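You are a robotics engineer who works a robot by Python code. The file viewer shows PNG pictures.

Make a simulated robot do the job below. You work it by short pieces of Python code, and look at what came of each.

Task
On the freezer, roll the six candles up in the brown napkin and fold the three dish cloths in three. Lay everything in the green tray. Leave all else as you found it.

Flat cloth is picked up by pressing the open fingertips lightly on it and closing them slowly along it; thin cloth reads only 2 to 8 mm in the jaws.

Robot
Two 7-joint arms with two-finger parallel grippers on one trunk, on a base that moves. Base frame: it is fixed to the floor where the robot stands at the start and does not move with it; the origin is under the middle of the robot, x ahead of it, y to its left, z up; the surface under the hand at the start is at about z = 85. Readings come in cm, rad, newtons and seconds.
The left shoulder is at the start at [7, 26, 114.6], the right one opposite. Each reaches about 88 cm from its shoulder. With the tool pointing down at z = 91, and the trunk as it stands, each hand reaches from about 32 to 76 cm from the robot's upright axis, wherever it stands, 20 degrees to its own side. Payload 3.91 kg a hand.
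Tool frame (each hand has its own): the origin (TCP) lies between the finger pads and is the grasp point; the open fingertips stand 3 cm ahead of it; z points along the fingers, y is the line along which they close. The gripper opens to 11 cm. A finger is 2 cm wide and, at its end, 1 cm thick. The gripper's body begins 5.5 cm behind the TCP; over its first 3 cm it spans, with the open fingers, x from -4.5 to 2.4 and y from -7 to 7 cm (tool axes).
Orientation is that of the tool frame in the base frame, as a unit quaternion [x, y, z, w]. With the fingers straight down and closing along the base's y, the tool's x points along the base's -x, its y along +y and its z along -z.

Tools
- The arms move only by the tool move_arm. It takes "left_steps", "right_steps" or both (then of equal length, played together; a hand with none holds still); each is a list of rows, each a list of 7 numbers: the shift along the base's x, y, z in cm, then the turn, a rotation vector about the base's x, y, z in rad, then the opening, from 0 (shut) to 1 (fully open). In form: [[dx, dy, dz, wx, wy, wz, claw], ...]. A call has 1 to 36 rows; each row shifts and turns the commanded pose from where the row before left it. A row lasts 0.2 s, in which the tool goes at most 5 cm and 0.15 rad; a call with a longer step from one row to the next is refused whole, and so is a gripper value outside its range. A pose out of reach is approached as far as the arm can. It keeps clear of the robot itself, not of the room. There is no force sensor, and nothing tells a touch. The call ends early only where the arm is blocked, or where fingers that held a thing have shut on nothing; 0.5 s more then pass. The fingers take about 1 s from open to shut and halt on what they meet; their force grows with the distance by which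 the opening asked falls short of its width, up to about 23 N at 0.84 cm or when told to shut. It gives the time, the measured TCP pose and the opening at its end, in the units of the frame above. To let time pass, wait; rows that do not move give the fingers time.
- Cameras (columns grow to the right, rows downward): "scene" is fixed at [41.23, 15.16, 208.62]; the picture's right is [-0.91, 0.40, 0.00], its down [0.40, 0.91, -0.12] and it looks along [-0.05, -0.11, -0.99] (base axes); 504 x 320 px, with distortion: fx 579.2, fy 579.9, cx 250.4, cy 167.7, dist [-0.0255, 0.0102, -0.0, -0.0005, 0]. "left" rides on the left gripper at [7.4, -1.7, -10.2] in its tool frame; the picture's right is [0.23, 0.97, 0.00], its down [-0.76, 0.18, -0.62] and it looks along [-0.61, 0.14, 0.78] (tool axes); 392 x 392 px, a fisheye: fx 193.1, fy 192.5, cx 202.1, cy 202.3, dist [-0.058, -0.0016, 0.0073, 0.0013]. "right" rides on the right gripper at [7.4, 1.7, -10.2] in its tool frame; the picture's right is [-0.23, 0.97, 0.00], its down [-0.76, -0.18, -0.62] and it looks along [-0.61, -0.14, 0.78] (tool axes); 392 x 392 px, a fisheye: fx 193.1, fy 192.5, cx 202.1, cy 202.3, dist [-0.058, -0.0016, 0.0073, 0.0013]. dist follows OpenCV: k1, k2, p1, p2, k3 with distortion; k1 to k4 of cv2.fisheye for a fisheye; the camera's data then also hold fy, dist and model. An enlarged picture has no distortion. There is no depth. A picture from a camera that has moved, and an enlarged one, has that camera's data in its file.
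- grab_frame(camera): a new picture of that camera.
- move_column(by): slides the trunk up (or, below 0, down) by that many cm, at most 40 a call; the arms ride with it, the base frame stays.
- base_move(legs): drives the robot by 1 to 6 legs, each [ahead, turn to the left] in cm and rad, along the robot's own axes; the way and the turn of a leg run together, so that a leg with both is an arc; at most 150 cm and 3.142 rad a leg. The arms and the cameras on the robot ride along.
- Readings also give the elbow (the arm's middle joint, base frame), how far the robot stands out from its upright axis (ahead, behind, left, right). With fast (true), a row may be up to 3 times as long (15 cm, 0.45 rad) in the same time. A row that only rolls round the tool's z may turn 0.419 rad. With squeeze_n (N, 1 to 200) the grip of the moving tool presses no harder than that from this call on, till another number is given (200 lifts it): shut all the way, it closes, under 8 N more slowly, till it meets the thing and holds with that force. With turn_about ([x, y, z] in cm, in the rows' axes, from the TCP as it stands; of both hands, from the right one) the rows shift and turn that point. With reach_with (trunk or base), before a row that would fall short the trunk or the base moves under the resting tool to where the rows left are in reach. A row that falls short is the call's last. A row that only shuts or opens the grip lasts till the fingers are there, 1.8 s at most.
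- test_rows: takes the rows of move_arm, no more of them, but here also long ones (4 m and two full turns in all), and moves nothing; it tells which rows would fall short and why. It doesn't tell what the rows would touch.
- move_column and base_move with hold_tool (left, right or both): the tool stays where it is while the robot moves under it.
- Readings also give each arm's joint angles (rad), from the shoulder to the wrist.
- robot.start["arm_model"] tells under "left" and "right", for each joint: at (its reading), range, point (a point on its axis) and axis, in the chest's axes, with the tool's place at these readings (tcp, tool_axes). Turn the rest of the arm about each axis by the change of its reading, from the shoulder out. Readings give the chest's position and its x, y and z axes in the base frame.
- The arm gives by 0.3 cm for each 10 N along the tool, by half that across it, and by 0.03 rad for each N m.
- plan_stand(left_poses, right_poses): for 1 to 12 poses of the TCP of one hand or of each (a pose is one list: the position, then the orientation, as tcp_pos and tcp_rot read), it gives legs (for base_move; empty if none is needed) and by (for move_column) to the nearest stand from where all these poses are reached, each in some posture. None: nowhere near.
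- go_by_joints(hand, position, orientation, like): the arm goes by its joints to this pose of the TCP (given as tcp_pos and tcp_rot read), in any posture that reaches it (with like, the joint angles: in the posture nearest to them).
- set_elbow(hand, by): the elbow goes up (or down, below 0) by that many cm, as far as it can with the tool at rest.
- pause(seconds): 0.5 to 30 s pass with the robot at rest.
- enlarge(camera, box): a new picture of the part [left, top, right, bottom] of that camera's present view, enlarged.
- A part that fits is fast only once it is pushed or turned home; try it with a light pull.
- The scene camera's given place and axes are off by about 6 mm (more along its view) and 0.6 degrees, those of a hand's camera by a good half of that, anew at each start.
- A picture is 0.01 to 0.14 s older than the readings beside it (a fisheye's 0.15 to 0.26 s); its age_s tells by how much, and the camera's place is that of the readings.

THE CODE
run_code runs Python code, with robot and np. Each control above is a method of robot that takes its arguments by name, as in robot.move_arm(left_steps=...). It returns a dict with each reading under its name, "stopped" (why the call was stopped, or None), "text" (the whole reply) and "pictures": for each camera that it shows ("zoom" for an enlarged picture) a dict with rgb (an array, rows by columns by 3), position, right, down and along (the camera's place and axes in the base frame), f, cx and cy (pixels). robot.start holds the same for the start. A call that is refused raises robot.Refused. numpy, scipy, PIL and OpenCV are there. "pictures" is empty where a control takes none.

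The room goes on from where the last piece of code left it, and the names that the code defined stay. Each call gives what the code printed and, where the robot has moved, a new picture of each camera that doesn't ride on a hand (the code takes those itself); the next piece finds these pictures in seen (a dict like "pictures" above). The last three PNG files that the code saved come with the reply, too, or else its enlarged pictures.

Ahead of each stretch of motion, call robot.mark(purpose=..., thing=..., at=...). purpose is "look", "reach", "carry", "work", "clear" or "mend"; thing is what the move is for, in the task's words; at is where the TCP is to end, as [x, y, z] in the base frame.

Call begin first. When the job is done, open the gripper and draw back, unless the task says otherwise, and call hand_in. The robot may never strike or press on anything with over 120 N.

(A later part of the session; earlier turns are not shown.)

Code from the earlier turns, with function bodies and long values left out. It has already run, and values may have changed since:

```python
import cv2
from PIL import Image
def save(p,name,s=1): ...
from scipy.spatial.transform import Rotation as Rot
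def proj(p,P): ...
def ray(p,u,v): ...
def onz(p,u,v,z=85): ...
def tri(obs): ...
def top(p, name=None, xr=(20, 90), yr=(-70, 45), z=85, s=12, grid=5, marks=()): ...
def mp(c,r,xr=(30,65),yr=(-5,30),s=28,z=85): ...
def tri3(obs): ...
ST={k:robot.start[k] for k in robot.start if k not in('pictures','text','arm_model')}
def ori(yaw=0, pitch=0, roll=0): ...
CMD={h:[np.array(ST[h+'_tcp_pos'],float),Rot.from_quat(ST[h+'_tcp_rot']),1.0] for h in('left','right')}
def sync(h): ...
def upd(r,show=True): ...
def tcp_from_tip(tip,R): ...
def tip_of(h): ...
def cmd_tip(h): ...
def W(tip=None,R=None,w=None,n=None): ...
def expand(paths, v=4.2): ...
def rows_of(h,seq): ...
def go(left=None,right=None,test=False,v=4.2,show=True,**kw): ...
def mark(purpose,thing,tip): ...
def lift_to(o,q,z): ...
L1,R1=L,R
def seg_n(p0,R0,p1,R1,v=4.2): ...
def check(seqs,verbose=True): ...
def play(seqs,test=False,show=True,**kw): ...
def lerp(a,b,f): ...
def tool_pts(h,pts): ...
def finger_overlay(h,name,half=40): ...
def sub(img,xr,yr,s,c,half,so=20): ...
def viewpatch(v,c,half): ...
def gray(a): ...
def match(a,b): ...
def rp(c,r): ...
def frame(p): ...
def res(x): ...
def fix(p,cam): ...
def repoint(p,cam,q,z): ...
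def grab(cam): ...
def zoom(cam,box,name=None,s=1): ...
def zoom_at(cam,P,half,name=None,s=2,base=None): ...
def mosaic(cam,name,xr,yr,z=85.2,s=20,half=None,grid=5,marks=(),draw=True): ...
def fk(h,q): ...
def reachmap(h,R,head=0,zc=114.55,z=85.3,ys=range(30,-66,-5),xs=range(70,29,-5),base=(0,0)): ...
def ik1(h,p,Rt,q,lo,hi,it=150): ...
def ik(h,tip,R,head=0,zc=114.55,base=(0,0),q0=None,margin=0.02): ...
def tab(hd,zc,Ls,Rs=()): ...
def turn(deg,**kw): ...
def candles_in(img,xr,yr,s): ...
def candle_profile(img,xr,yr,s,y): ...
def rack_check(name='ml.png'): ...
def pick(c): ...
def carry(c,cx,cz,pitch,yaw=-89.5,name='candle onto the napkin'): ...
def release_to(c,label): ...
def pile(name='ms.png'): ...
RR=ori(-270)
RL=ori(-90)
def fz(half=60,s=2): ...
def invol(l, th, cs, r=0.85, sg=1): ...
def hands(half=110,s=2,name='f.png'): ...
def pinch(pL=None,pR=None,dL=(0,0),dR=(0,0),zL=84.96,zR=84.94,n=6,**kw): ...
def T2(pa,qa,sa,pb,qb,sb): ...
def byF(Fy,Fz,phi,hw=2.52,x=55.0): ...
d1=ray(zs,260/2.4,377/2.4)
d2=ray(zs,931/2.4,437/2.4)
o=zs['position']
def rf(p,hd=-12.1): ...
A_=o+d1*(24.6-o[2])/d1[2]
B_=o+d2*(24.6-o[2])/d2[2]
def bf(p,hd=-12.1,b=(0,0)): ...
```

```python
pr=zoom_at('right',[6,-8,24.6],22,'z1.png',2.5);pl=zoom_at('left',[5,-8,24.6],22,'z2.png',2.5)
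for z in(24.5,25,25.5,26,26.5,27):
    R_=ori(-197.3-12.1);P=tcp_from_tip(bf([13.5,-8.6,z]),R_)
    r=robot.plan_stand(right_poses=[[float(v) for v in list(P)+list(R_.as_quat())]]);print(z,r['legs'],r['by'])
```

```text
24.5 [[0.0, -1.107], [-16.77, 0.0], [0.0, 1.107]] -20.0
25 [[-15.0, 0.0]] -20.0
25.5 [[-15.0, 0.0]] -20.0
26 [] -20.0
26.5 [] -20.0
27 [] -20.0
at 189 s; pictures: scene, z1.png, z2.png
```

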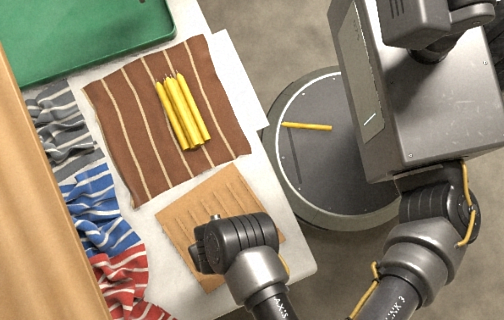

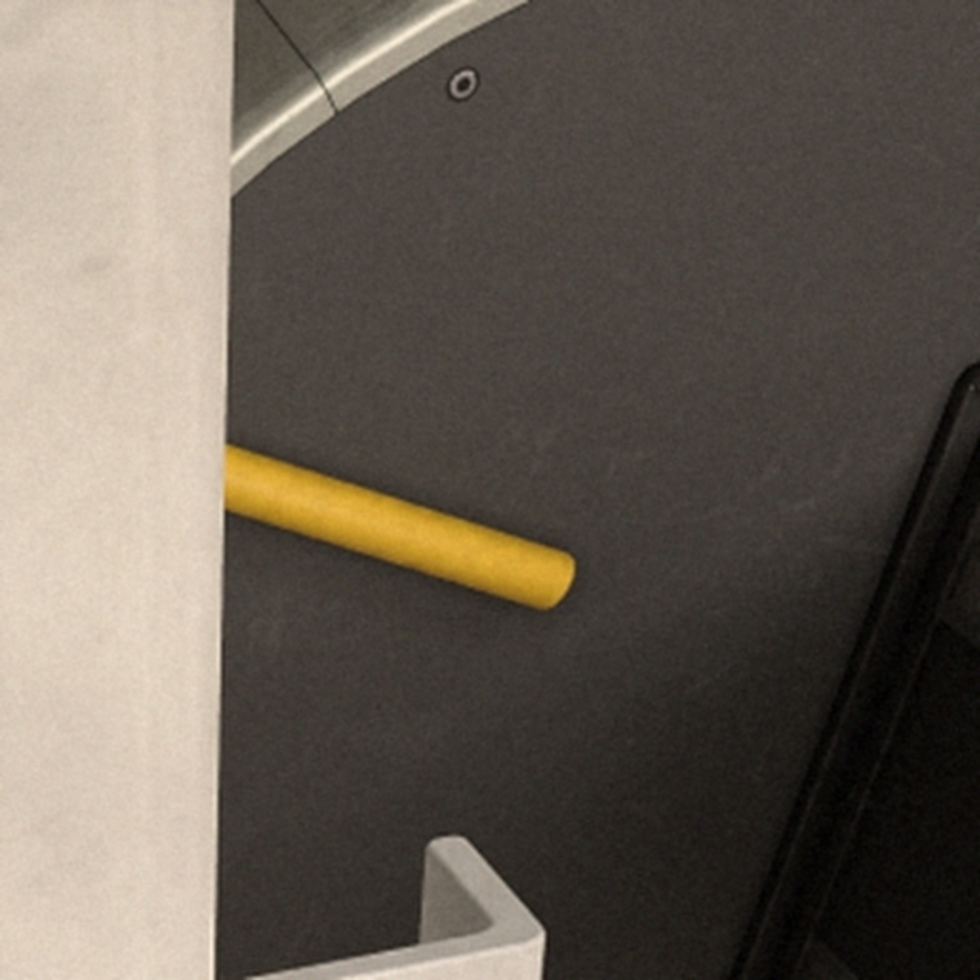

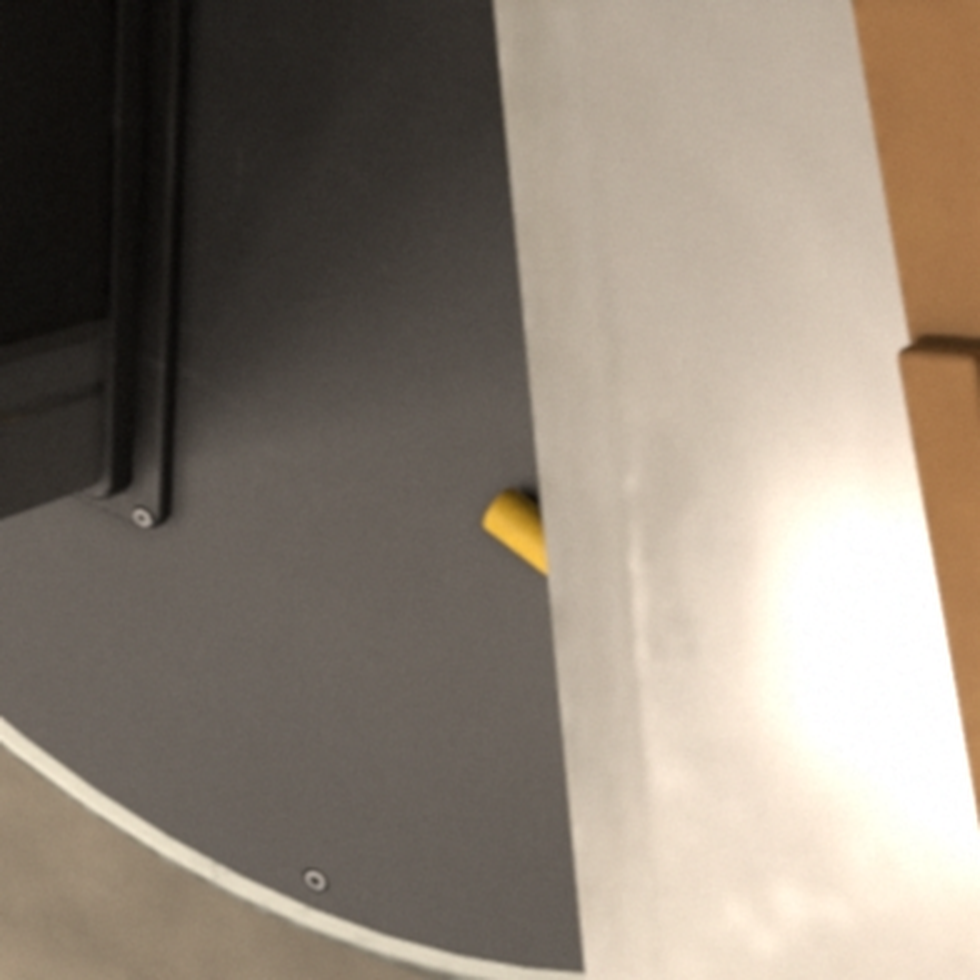

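```python
print('butt',T2(pr,(556,581),2.5,pl,(497,508),2.5));print('screw',T2(pr,(463,84),2.5,pl,(316,880),2.5))
for z in(25.6,25.7,25.8,25.9):
    R_=ori(-197.3-12.1);P=tcp_from_tip(bf([13.5,-8.6,z]),R_)
    r=robot.plan_stand(right_poses=[[float(v) for v in list(P)+list(R_.as_quat())]]);print(z,r['legs'],r['by'])
```

```text
butt (array([ 3.18, -6.58, 25.95]), [0.23, 0.23])
screw (array([  2.25, -19.86,  27.72]), [4.76, 4.76])
25.6 [[-15.0, 0.0]] -20.0
25.7 [[-15.0, 0.0]] -20.0
25.8 [[-15.0, 0.0]] -20.0
25.9 [] -20.0
at 189 s; pictures: scene
```

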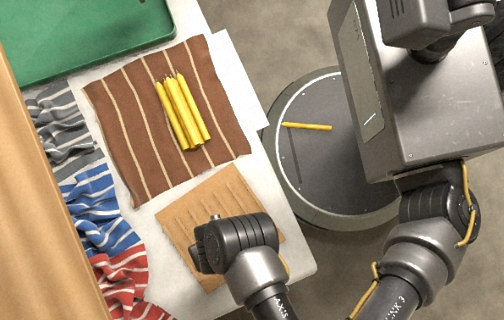

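```python
def basego(legs,**kw):
    r=robot.base_move(legs=[[float(a),float(np.radians(b))] for a,b in legs],**kw);upd(r,False)
    for h in CMD: sync(h)
    print('base',r['robot x, y, heading'],r['stopped'],r['chest position'],head().round(2));return r
def head(): return np.degrees(np.arctan2(ST['chest axes'][0][1],ST['chest axes'][0][0]))
def column(by,**kw):
    r=robot.move_column(by=by,**kw);upd(r,False)
    for h in CMD: sync(h)
    print('column',r['stopped'],r['chest position']);return r
mark('mend','fallen candle',[-22,-4,26])
basego([[-35,0]]);r=column(-17);upd(r)
save(grab('right'),'z1.png',2.2);save(grab('left'),'z2.png',2.2)
```

```text
base [-33.71, 7.3, -0.213] None [-34.08, 7.35, 114.6] -12.3
column None [-33.98, 7.33, 97.59]
t 194.3 stop: None
  left [12.13, 21.18, 85.16] cmd [12.13 21.18 85.16] dang 0.000 w 2.23 elb [8.3, 44.6, 116.7] q [ 2.23  0.61 -1.96  2.24 -1.25  0.42  1.81]
  right [5.96, -30.95, 82.01] cmd [  5.96 -30.95  82.01] dang 0.000 w 2.45 elb [-11.5, -46.7, 113.6] q [ 2.16  0.69 -2.07  2.04 -1.28  0.35  1.08]
at 194 s; pictures: scene, z1.png, z2.png
```

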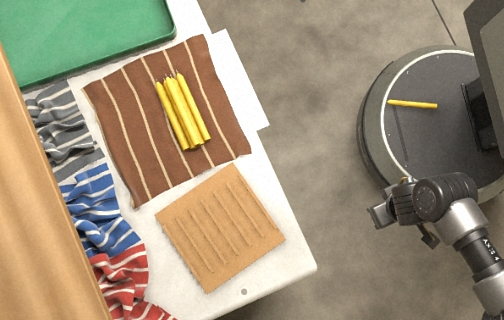

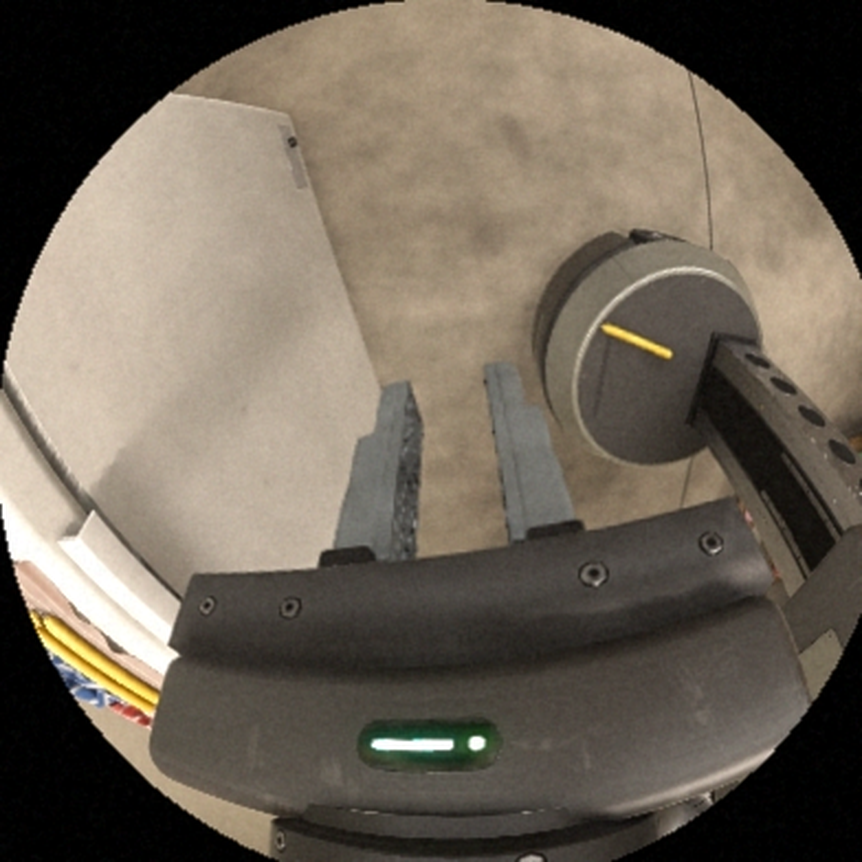

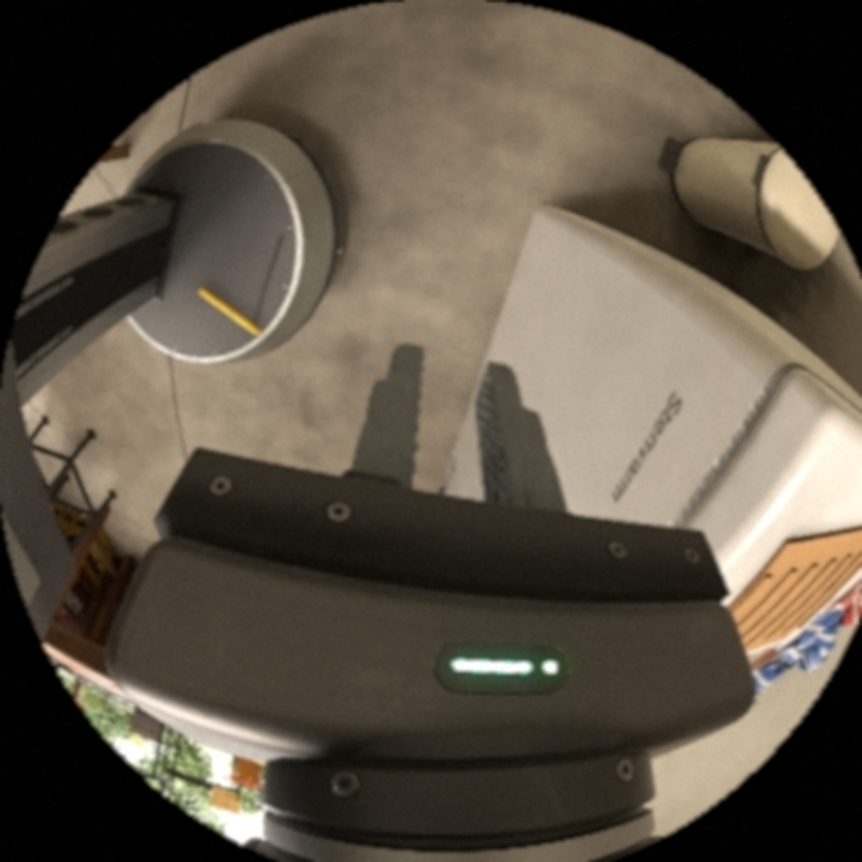

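```python
def yellow_ends(p,z):
    hsv=cv2.cvtColor(np.asarray(p['rgb']),cv2.COLOR_RGB2HSV);m=(hsv[...,0]>15)&(hsv[...,0]<32)&(hsv[...,1]>140)&(hsv[...,2]>70)
    vv,uu=np.nonzero(m);P=np.array([onz(p,u,v,z) for u,v in zip(uu[::3],vv[::3])]);c=P.mean(0);d=np.linalg.svd(P-c,full_matrices=False)[2][0];s=(P-c)@d
    if d[0]<0: d=-d;s=-s
    return c+d*s.min(),c+d*s.max(),d
zs=zoom_at('scene',[-24,-3,25.8],40);B_,A_,d=yellow_ends(zs,25.8);print(B_.round(2),A_.round(2),np.linalg.norm(A_-B_),np.degrees(np.arctan2(d[1],d[0])))
zr=zoom_at('right',[-24,-3,25.8],25);B2,A2,d2_=yellow_ends(zr,25.8);print(B2.round(2),A2.round(2),np.linalg.norm(A2-B2))
CF=B_+d*8.2;yawF=np.degrees(np.arctan2(d[1],d[0]))-180
b0=ST['chest position'][:2];hd=head()
wr=[W(bf([40,-25,52],hd,b0),ori(-240),3.0),W(bf([22,-13,34],hd,b0),ori(yawF),3.0),W([CF[0],CF[1],29.5],None,3.0)]
if go(None,wr,test=True):
    go(None,wr);a=zoom_at('right',tool_pts('right',[0,0,4]),100,'z1.png',2.2)
    for z in(26.2,26.0,25.8,25.6,25.4,25.2): print(z,end=' ');go(None,[W([CF[0],CF[1],z],None,3.0,2)],test=True)
```

```text
[-30.68   0.42  25.8 ] [-16.48  -7.43  25.8 ] 16.226945043371114 -28.91570112746621
[-31.66   1.23  25.8 ] [-17.01  -6.91  25.8 ] 16.76415725074628
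17 rows: every row is in reach
t 198.8 stop: None
  left [12.11, 21.21, 85.13] cmd [12.13 21.18 85.16] dang 0.002 w 2.23 elb [8.3, 44.6, 116.7] q [ 2.23  0.61 -1.96  2.24 -1.25  0.42  1.81]
  right [-23.5, -3.51, 32.51] cmd [-23.5   -3.55  32.5 ] dang 0.005 w 2.84 elb [-12.4, -25.6, 66.1] q [ 0.64  0.11 -2.18  1.67 -0.92 -0.99  0.24]
26.2 2 rows: every row is in reach
26.0 2 rows: every row is in reach
25.8 2 rows: every row is in reach
25.6 2 rows: every row is in reach
25.4 2 rows: right hand would fall short: row 2 (row 2: the arm would meet the robot's body; short by 0.4 cm and 0.0 rad; no clear posture reaches the last pose from here; it does with the base -20.0 cm ahead and 0.0 to the left; with reach_with the robot looks for a place from which the rows are in reach)
25.2 2 rows: right hand would fall short: row 2 (row 2: the arm would meet the robot's body; short by 0.7 cm and 0.0 rad; no clear posture reaches the last pose from here; it does with the base -20.0 cm ahead and 0.0 to the left; with reach_with the robot looks for a place from which the rows are in reach)
at 199 s; pictures: scene, z1.png
```

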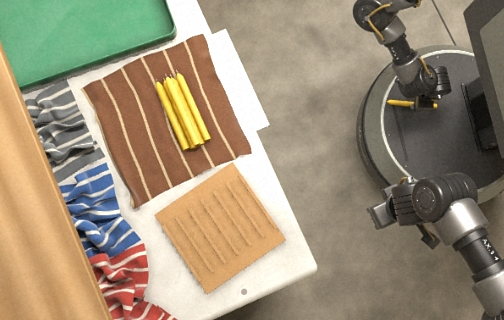

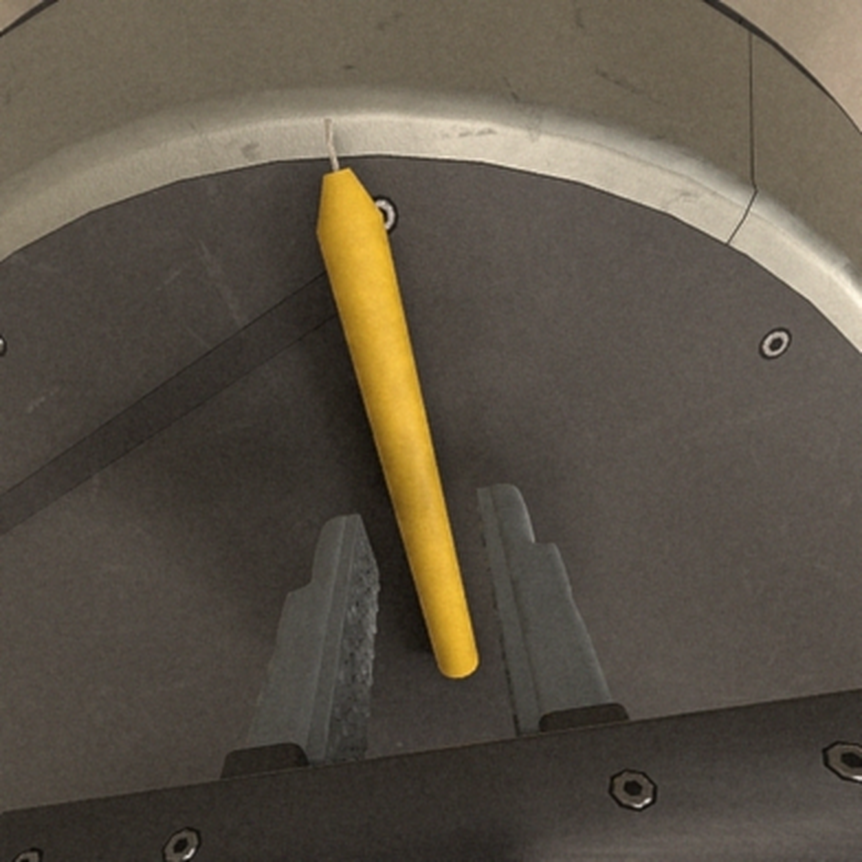

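```python
for z in(25.8,26.2,26.6):
    B_,A_,d=yellow_ends(a,z);print(z,B_.round(2),A_.round(2),np.linalg.norm(A_-B_).round(2),np.degrees(np.arctan2(d[1],d[0])).round(1),(B_+d*8).round(2))
print(T2(a,(329,121),2.2,zr,tuple(proj(zr,A2)),1))
save(zr,'z2.png',2.5)
```

```text
25.8 [-32.     1.64  25.8 ] [-16.76  -6.84  25.8 ] 17.44 -29.1 [-25.01  -2.25  25.8 ]
26.2 [-31.65   1.39  26.2 ] [-16.78  -6.88  26.2 ] 17.02 -29.1 [-24.66  -2.49  26.2 ]
26.6 [-31.3    1.15  26.6 ] [-16.79  -6.92  26.6 ] 16.6 -29.1 [-24.31  -2.74  26.6 ]
(array([-16.33,  -7.58,  27.48]), [0.19, 0.19])
at 199 s; pictures: z2.png
```

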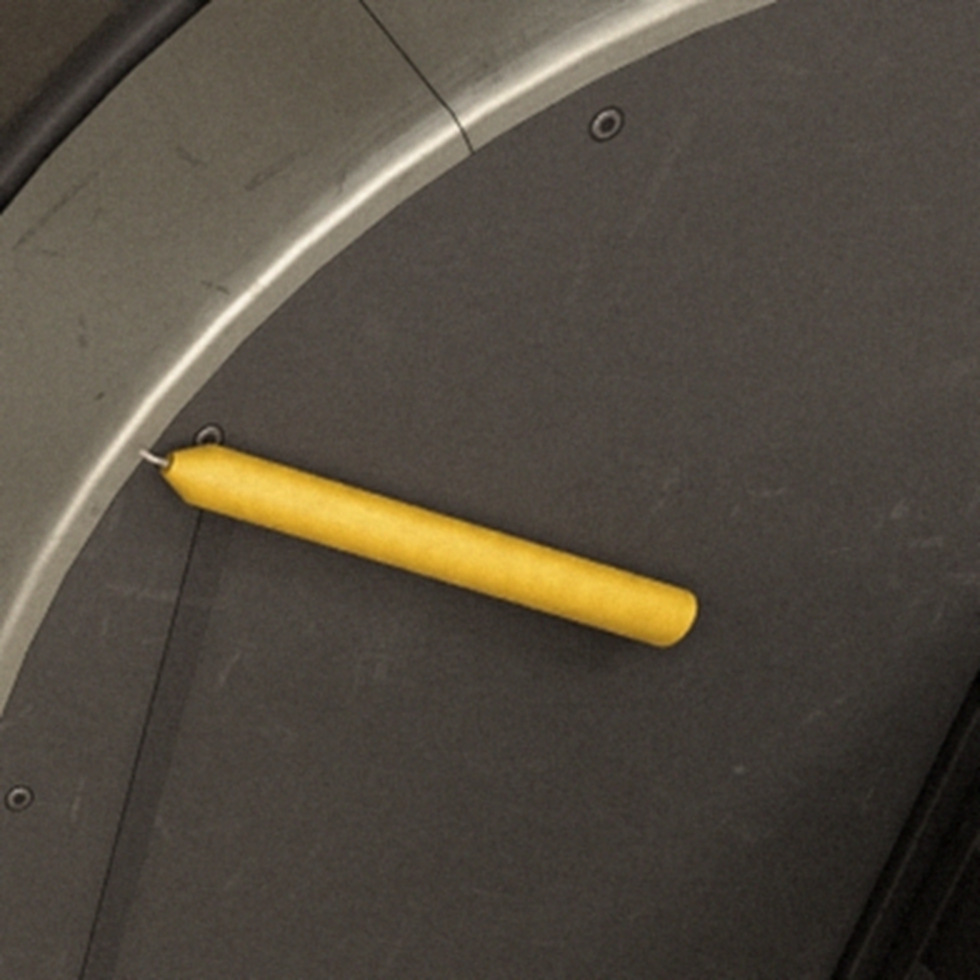

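```python
print(T2(a,(776,343),2.2,zr,(605,124),2.5),T2(a,(382,214),2.2,zr,(208,437),2.5),T2(a,(329,121),2.2,zr,(142,454),2.5),T2(a,(337,172),2.2,zr,(170,463),2.5))
for z in(25.8,26.2,26.6):
    print(z,np.linalg.norm(onz(a,317.5/2.2,235/2.2,z)-onz(a,388/2.2,222/2.2,z)))
```

```text
(array([-27.71, -13.21,  25.26]), [0.01, 0.01]) (array([-18.19,  -7.05,  25.26]), [0.12, 0.12]) (array([-16.16,  -7.43,  26.26]), [0.1, 0.1]) (array([-16.91,  -6.93,  26.16]), [0.14, 0.14])
25.8 1.7628964037858155
26.2 1.7202853624086234
26.6 1.6776743210314335
at 199 s; pictures: none, as the robot has not moved
```

```python
CF=np.array([-24.0,-2.97,25.65])
go(None,[W(CF+[0,0,1.8],ori(-209.1),2.6,1),W(CF+[0,0,.5],None,None,1),W(CF,None,None,1),W(None,None,0,1)],squeeze_n=12)
go(None,[W(CF+[0,0,1],None,0,1),W(CF+[1,-.5,4],None,0,1)])
a=zoom_at('right',tool_pts('right',[0,0,3]),100,'z1.png',2.2)
```

```text
t 200.4 stop: None
  left [12.11, 21.21, 85.13] cmd [12.13 21.18 85.16] dang 0.002 w 2.23 elb [8.3, 44.7, 116.7] q [ 2.23  0.61 -1.96  2.24 -1.25  0.42  1.81]
  right [-23.99, -2.88, 28.84] cmd [-24.    -2.97  28.65] dang 0.004 w 1.55 elb [-14.2, -24.9, 64.9] q [ 0.58  0.1  -2.2   1.52 -0.74 -0.95  0.06]
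t 201.3 stop: None
  left [12.11, 21.21, 85.13] cmd [12.13 21.18 85.16] dang 0.002 w 2.23 elb [8.3, 44.7, 116.7] q [ 2.23  0.61 -1.96  2.24 -1.25  0.42  1.81]
  right [-22.95, -3.47, 32.87] cmd [-23.    -3.47  32.65] dang 0.004 w 1.51 elb [-13.5, -26.5, 65.6] q [ 0.61  0.14 -2.1   1.67 -0.97 -1.01  0.2 ]
at 201 s; pictures: scene, z1.png
```

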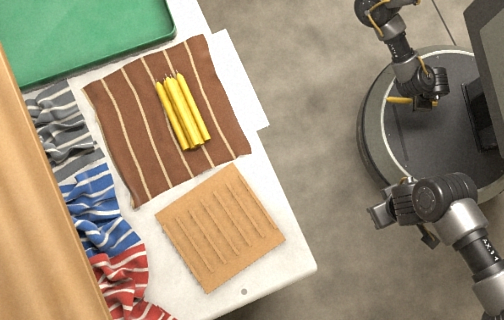

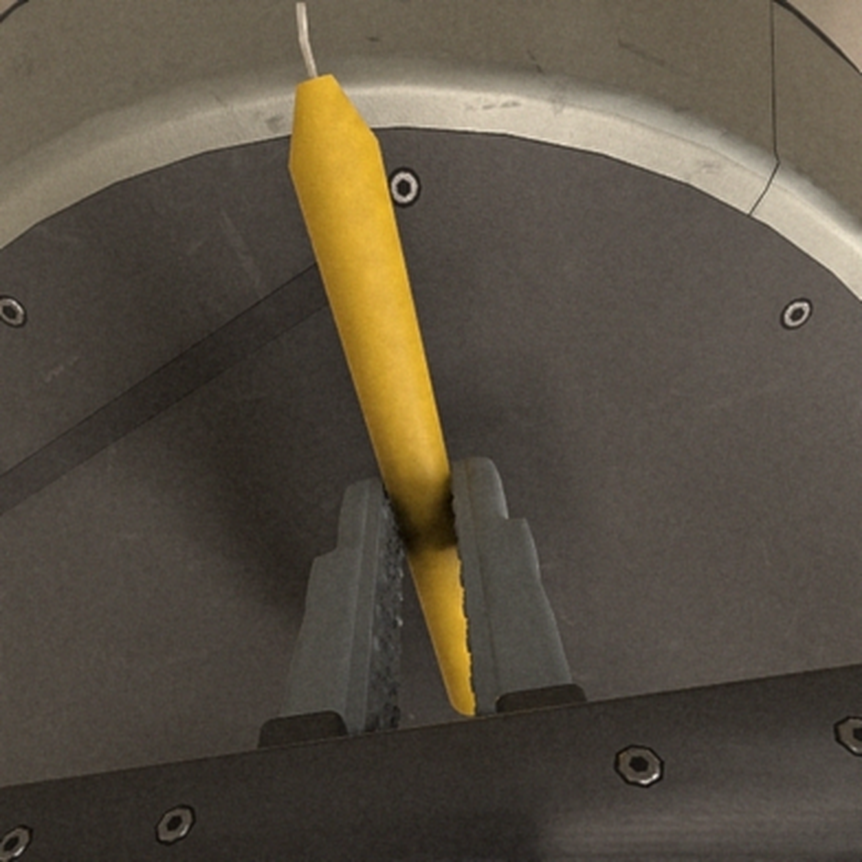

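```python
mark('mend','fallen candle back to the napkin',[45.2,-15.6,87.5])
wr=[W(bf([24,-14,35],hd,b0),ori(-212),0),W(bf([40,-25,52],hd,b0),ori(-240),0),W([8,-27,79],ori(-270),0)]
go(None,wr,v=3.5);column(17);r=basego([[35,0]]);upd(r)
mosaic('right','mr.png',(30,60),(-36,-6),s=28,z=86.0);mosaic('scene','ms.png',(30,68),(-36,4),s=28,z=86.0);
```

```text
t 206.1 stop: None
  left [12.12, 21.18, 85.12] cmd [12.13 21.18 85.16] dang 0.002 w 2.23 elb [8.4, 44.6, 116.7] q [ 2.23  0.61 -1.96  2.24 -1.25  0.42  1.81]
  right [7.97, -26.9, 82.23] cmd [  8. -27.  82.] dang 0.006 w 1.51 elb [-8.5, -43.7, 114.2] q [ 2.13  0.58 -2.04  2.   -1.25  0.37  1.15]
column None [-33.93, 7.32, 114.56]
base [0.33, 0.31, -0.216] None [0.4, -0.17, 114.55] -12.3
t 211.3 stop: None
  left [46.51, 13.71, 102.08] cmd [ 46.51  13.71 102.08] dang 0.000 w 2.23 elb [42.6, 37.2, 133.8] q [ 2.24  0.61 -1.97  2.24 -1.24  0.42  1.81]
  right [42.32, -34.38, 99.14] cmd [ 42.32 -34.38  99.14] dang 0.000 w 1.51 elb [25.7, -51.2, 131.2] q [ 2.14  0.58 -2.04  2.   -1.25  0.37  1.15]
at 211 s; pictures: scene, mr.png, ms.png
```

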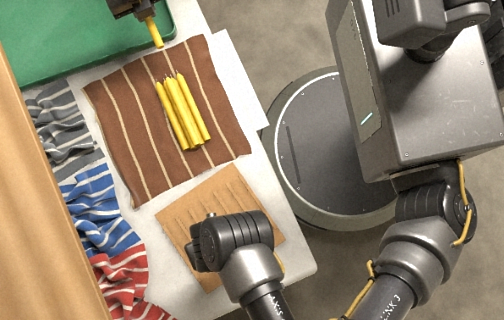

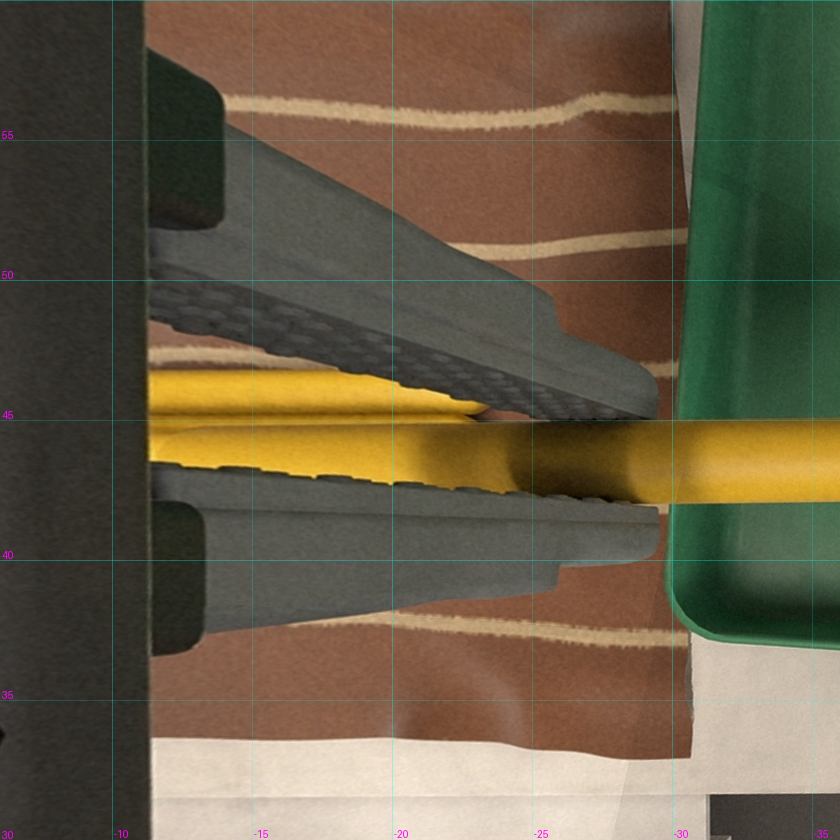

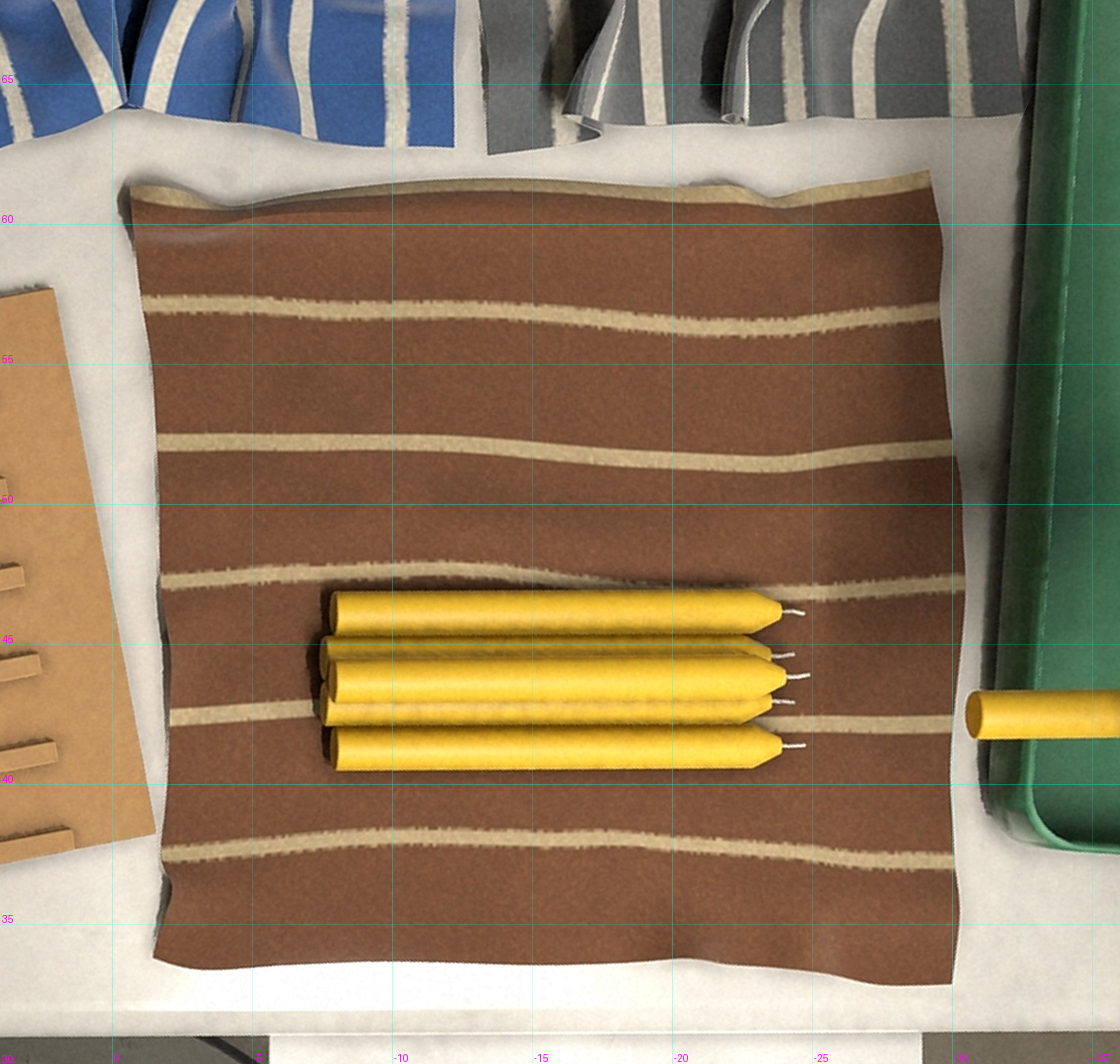

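```python
import inspect
print(CMD, ST.keys() if hasattr(ST,'keys') else ST)
mosaic('scene','m.png',(28,84),(-66,30),z=85.1,s=10)
```

```text
{'left': [array([ 46.51,  13.71, 102.08]), Rotation.from_matrix(array([[-0.00566064,  0.99997499,  0.00423923],
                            [ 0.999983  ,  0.00565463,  0.00142641],
                            [ 0.00140241,  0.00424723, -0.99999   ]])), 0.2], 'right': [array([ 42.32, -34.38,  99.14]), Rotation.from_matrix(array([[ 0.00565666, -0.999983  , -0.00141842],
                            [-0.999983  , -0.00565866,  0.00141041],
                            [-0.00141842,  0.00141041, -0.999998  ]])), 0]} dict_keys(['stopped', 'time', 'left_tcp_pos', 'left_tcp_rot', 'left_grip_width', 'left_joint angles', 'left_elbow', 'right_tcp_pos', 'right_tcp_rot', 'right_grip_width', 'right_joint angles', 'right_elbow', 'trunk travel left (down, up)', 'robot x, y, heading', 'stands out', 'chest position', 'chest axes', 'right hand out of reach, approached as far as the arm can', "left joints allow a turn about the tool's z of", "right joints allow a turn about the tool's z of", 'stopped in row 4 (right hand)', 'stopped in row 6 (right hand)'])
at 211 s; pictures: m.png
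```

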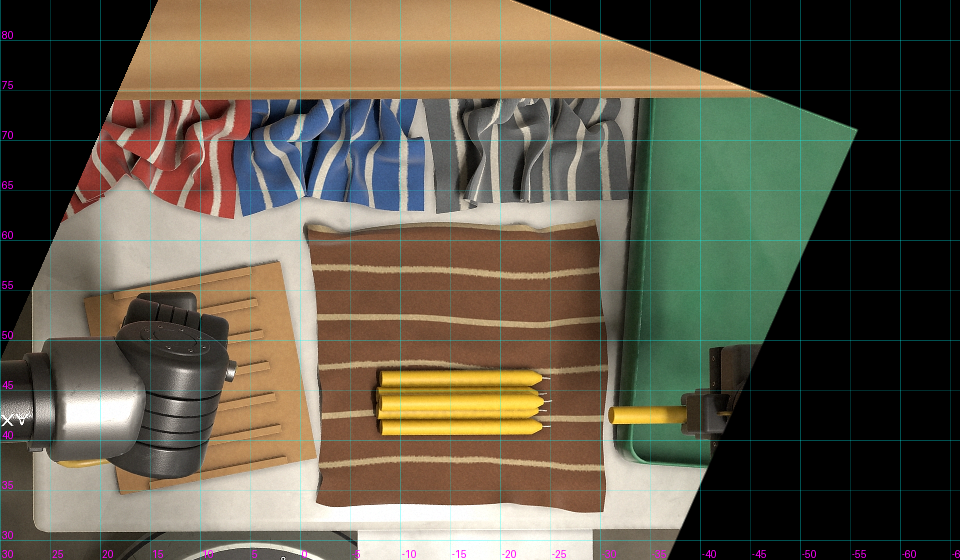

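```python
mosaic('scene','m.png',(38,50),(-28,-4),z=86.6,s=40,grid=1,half=45)
p=grab('right');save(p['rgb'],'r.png',2)
print(tip_of('right'),cmd_tip('right'),ST['right_grip_width'],ST['right_joint angles'])
```

```text
[ 42.31574475 -34.37576876  96.140006  ] [ 42.31574475 -34.37576876  96.140006  ] 1.51 [2.138, 0.579, -2.042, 2.002, -1.246, 0.367, 1.15]
at 211 s; pictures: m.png, r.png
```

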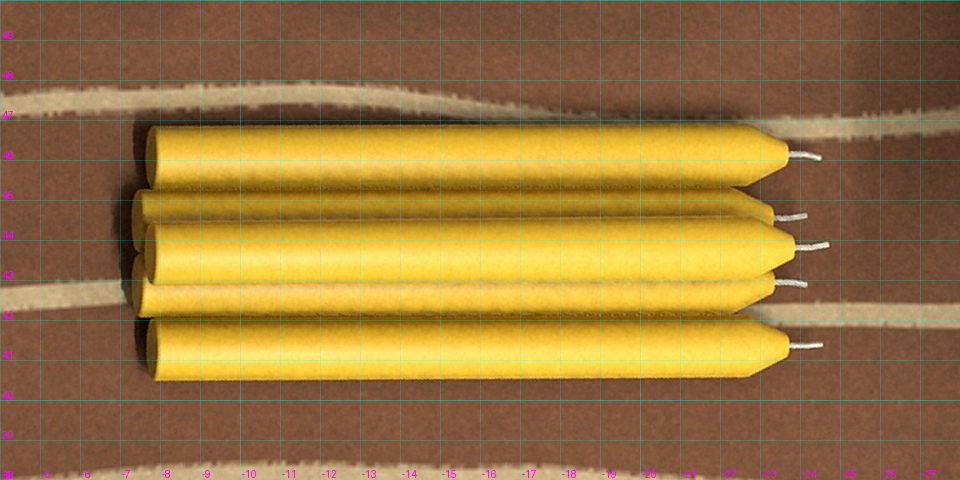

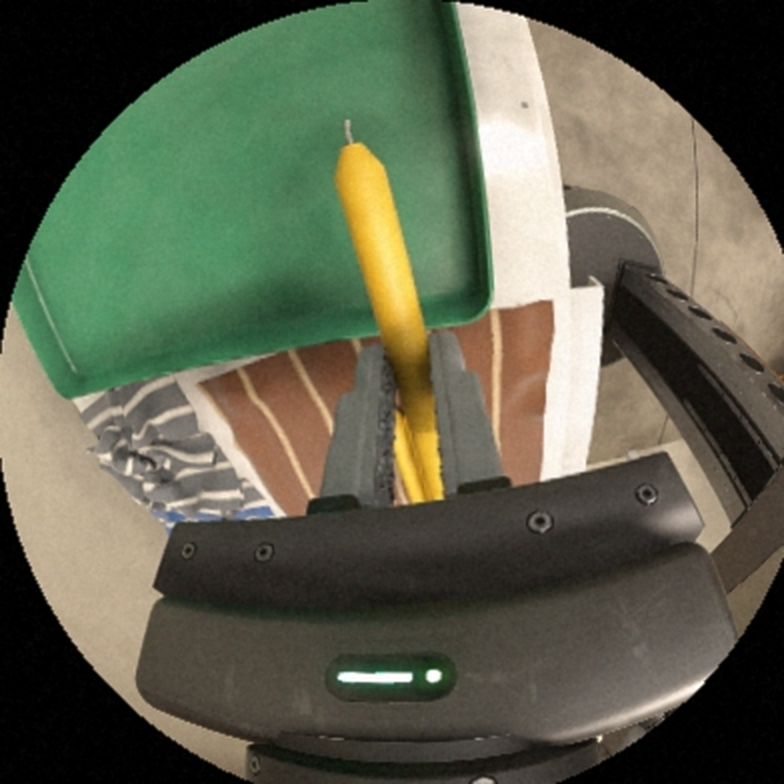

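```python
Rp=ori(-269.6,27);zt=Rp.apply([0,0,1]);c=np.array([45.29,-15.55,87.78]);tip=c+0.33*zt
mark('carry','candle',tip)
go(right=[W(tip-3.5*zt+[0,-2,1],Rp),W(tip-1.2*zt,Rp,None,2),W(tip-0.45*zt,Rp,None,2)])
a=zoom_at('right',c,50,'r.png',2)
mosaic('scene','m.png',(38,52),(-28,-4),z=87.2,s=35,grid=1,half=45);print(tip_of('right'),tip)
```

```text
t 213.5 stop: None
  left [46.43, 13.68, 102.14] cmd [ 46.51  13.71 102.08] dang 0.000 w 2.23 elb [42.5, 37.2, 133.8] q [ 2.24  0.61 -1.97  2.24 -1.24  0.42  1.81]
  right [46.63, -15.57, 90.6] cmd [ 46.71 -15.55  90.56] dang 0.003 w 1.51 elb [38.2, -28.2, 124.5] q [ 1.89 -0.11 -2.22  1.31 -1.21  0.9   1.09]
[ 45.27580425 -15.57492435  87.92303724] [ 45.14018314 -15.55        87.48596785]
at 214 s; pictures: scene, r.png, m.png
```

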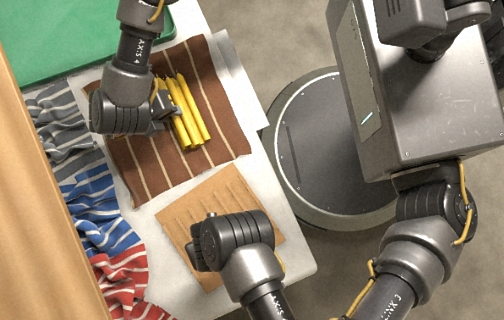

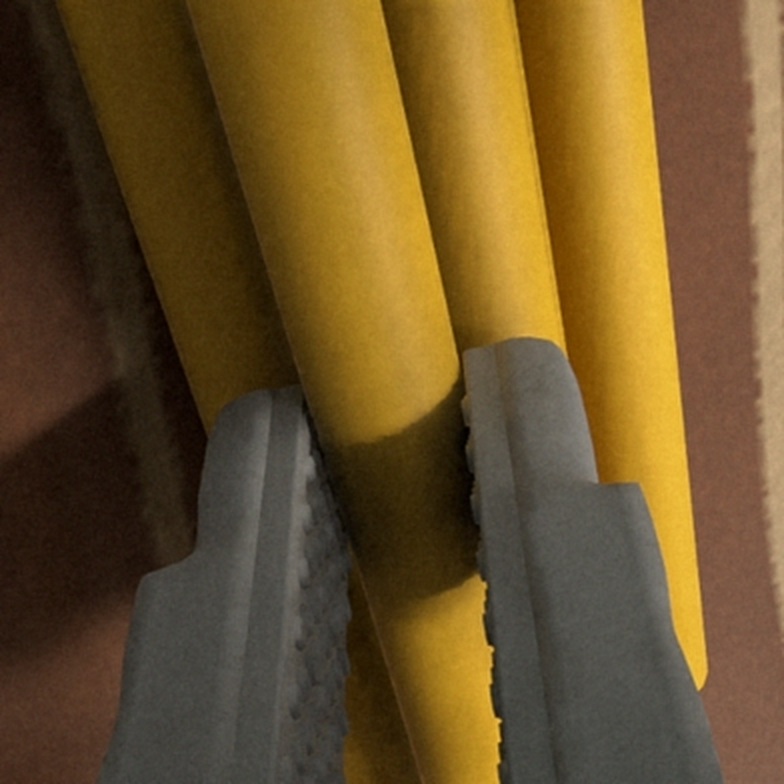

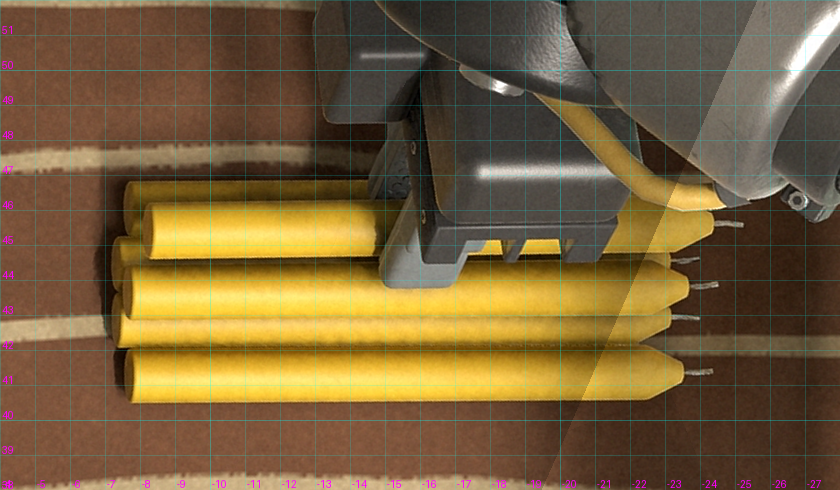

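```python
tip=tip+[0.06,0.15,-0.02]
go(right=[W(tip,Rp,None,2),W(None,None,None,1),W(None,None,2.15,1),W(None,None,None,1)],show=False)
mark('clear','candle',tip-4*zt)
go(right=[W(tip-1.0*zt,None,None,2),W(tip-3*zt+[0,-1,1.5],None,None,1)])
mosaic('scene','m.png',(30,54),(-33,1),z=86.6,s=28,grid=1,half=55)
a=zoom_at('right',[43.6,-16,86.5],90,'r.png',2)
```

```text
t 216.0 stop: None
  left [46.46, 13.75, 102.11] cmd [ 46.51  13.71 102.08] dang 0.000 w 2.23 elb [42.5, 37.2, 133.8] q [ 2.24  0.61 -1.97  2.24 -1.24  0.42  1.81]
  right [47.85, -16.27, 94.4] cmd [ 47.92 -16.4   94.31] dang 0.004 w 2.12 elb [37.5, -27.2, 127.0] q [ 1.96 -0.13 -2.26  1.26 -1.25  1.01  1.  ]
at 216 s; pictures: scene, m.png, r.png
```

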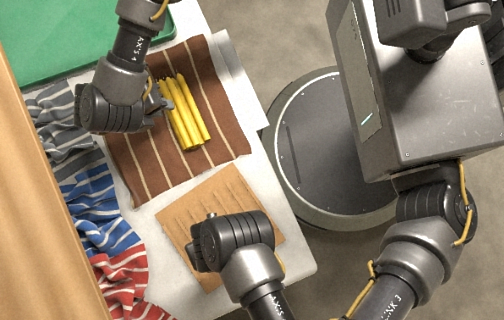

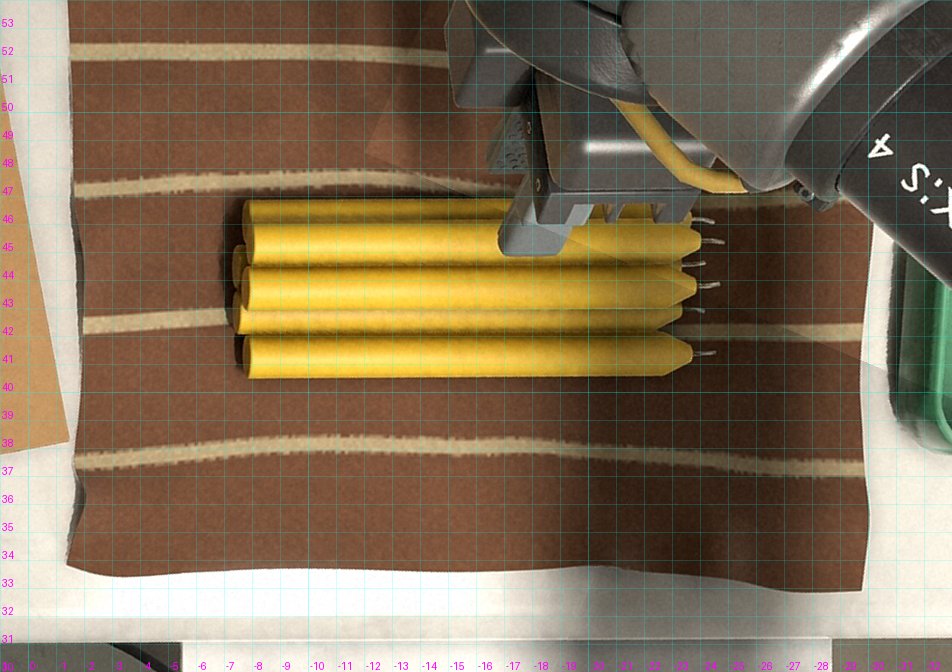

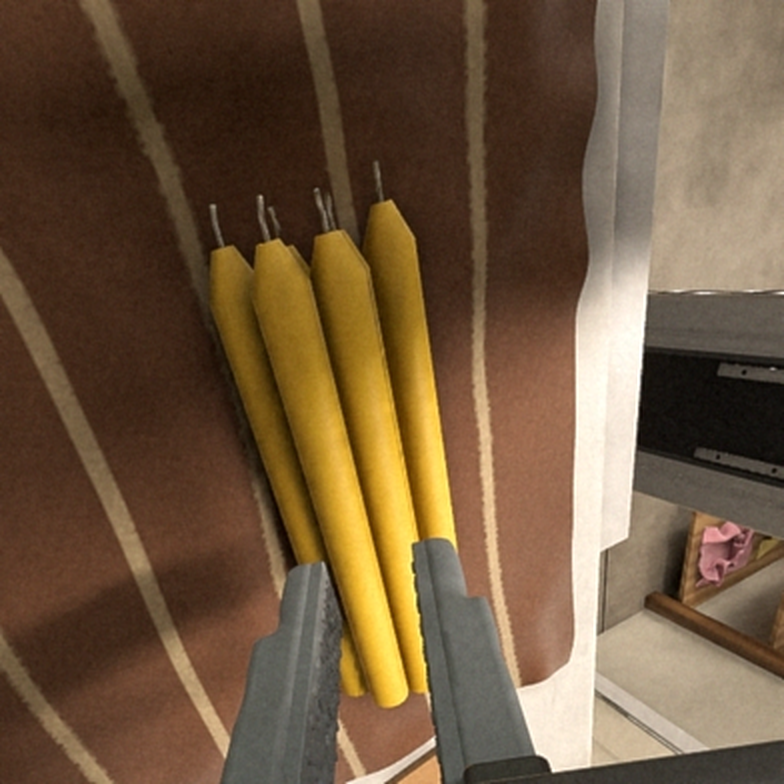

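```python
import linecache
fn=inspect.getsourcefile(invol) or invol.__code__.co_filename
print(fn)
ks=[k for k in linecache.cache if k[:6]==fn[:6]]
print(len(ks),ks[:3],ks[-3:])
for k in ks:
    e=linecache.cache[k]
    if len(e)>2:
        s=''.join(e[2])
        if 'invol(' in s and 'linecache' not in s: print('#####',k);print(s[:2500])
```

```text
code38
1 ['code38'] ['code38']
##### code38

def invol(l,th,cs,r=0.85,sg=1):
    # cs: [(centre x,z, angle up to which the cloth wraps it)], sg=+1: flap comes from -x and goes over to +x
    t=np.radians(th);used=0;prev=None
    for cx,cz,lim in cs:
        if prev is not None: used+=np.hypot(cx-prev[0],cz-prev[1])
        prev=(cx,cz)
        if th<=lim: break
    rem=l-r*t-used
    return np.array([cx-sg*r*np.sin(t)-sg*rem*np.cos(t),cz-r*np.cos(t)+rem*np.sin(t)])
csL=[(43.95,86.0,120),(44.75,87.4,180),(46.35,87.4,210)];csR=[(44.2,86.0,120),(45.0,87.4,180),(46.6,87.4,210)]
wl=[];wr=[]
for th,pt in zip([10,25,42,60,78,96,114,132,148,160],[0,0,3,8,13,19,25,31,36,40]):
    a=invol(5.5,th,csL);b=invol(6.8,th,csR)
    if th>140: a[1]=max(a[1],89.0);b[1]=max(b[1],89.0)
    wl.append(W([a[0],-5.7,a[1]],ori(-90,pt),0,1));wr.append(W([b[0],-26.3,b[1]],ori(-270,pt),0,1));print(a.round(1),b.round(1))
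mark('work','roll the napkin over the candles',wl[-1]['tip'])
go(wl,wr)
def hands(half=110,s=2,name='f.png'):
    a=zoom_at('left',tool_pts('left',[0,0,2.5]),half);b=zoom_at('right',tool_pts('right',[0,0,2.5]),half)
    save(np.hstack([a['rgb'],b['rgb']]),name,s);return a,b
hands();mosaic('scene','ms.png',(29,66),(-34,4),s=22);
at 216 s; pictures: none, as the robot has not moved
```

```python
pL=[36.25,-4.9];pR=[35.7,-26.7]
mark('reach','near edge of the brown napkin',[pL[0],pL[1],85])
go([W([38.5,-1,91.5],RL,4.5),W([pL[0],pL[1],86.2],RL,4.5,2)],[W([38.5,-25,90.5],ori(-270,5),4.5),W([pR[0],pR[1],86.2],RR,4.5,2)],squeeze_n=200)
fz(75);print(tip_of('left'),tip_of('right'))
```

```text
t 218.6 stop: None
  left [36.16, -4.92, 89.23] cmd [36.25 -4.9  89.2 ] dang 0.004 w 4.5 elb [47.3, 13.2, 126.1] q [ 1.91  0.   -1.91  2.17 -1.1   0.09  2.35]
  right [35.6, -26.63, 89.31] cmd [ 35.7 -26.7  89.2] dang 0.006 w 4.54 elb [31.4, -47.3, 126.4] q [ 1.96  0.44 -2.07  2.29 -1.1   0.05  1.57]
[36.159988   -4.92848653 86.230012  ] [ 35.61697299 -26.63        86.31004801]
at 219 s; pictures: scene, f.png
```

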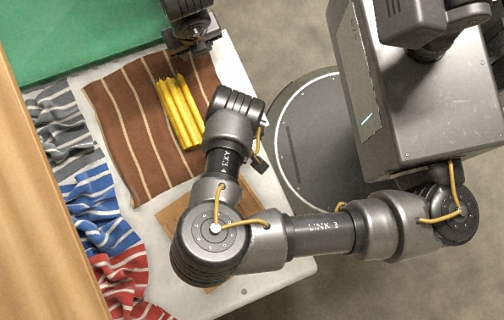

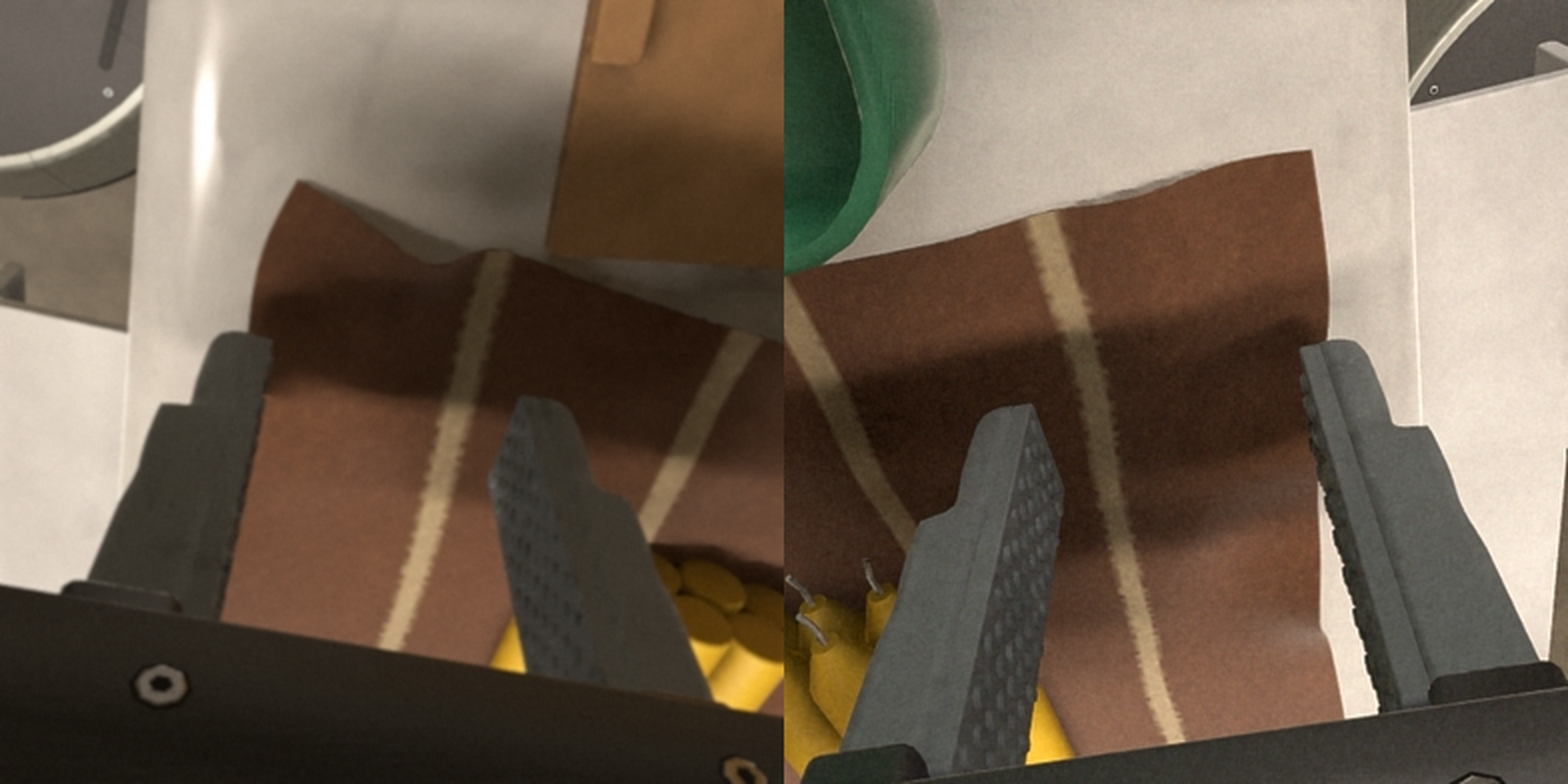

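```python
a=mosaic('left','a.png',(31,43),(-9,1),z=85.2,s=45,grid=1);b=mosaic('right','b.png',(31,43),(-33,-23),z=85.2,s=45,grid=1)
Image.fromarray(np.hstack([np.array(Image.open('a.png')),np.array(Image.open('b.png'))])).save('ab.png')
```

```text
at 219 s; pictures: a.png, b.png, ab.png
```

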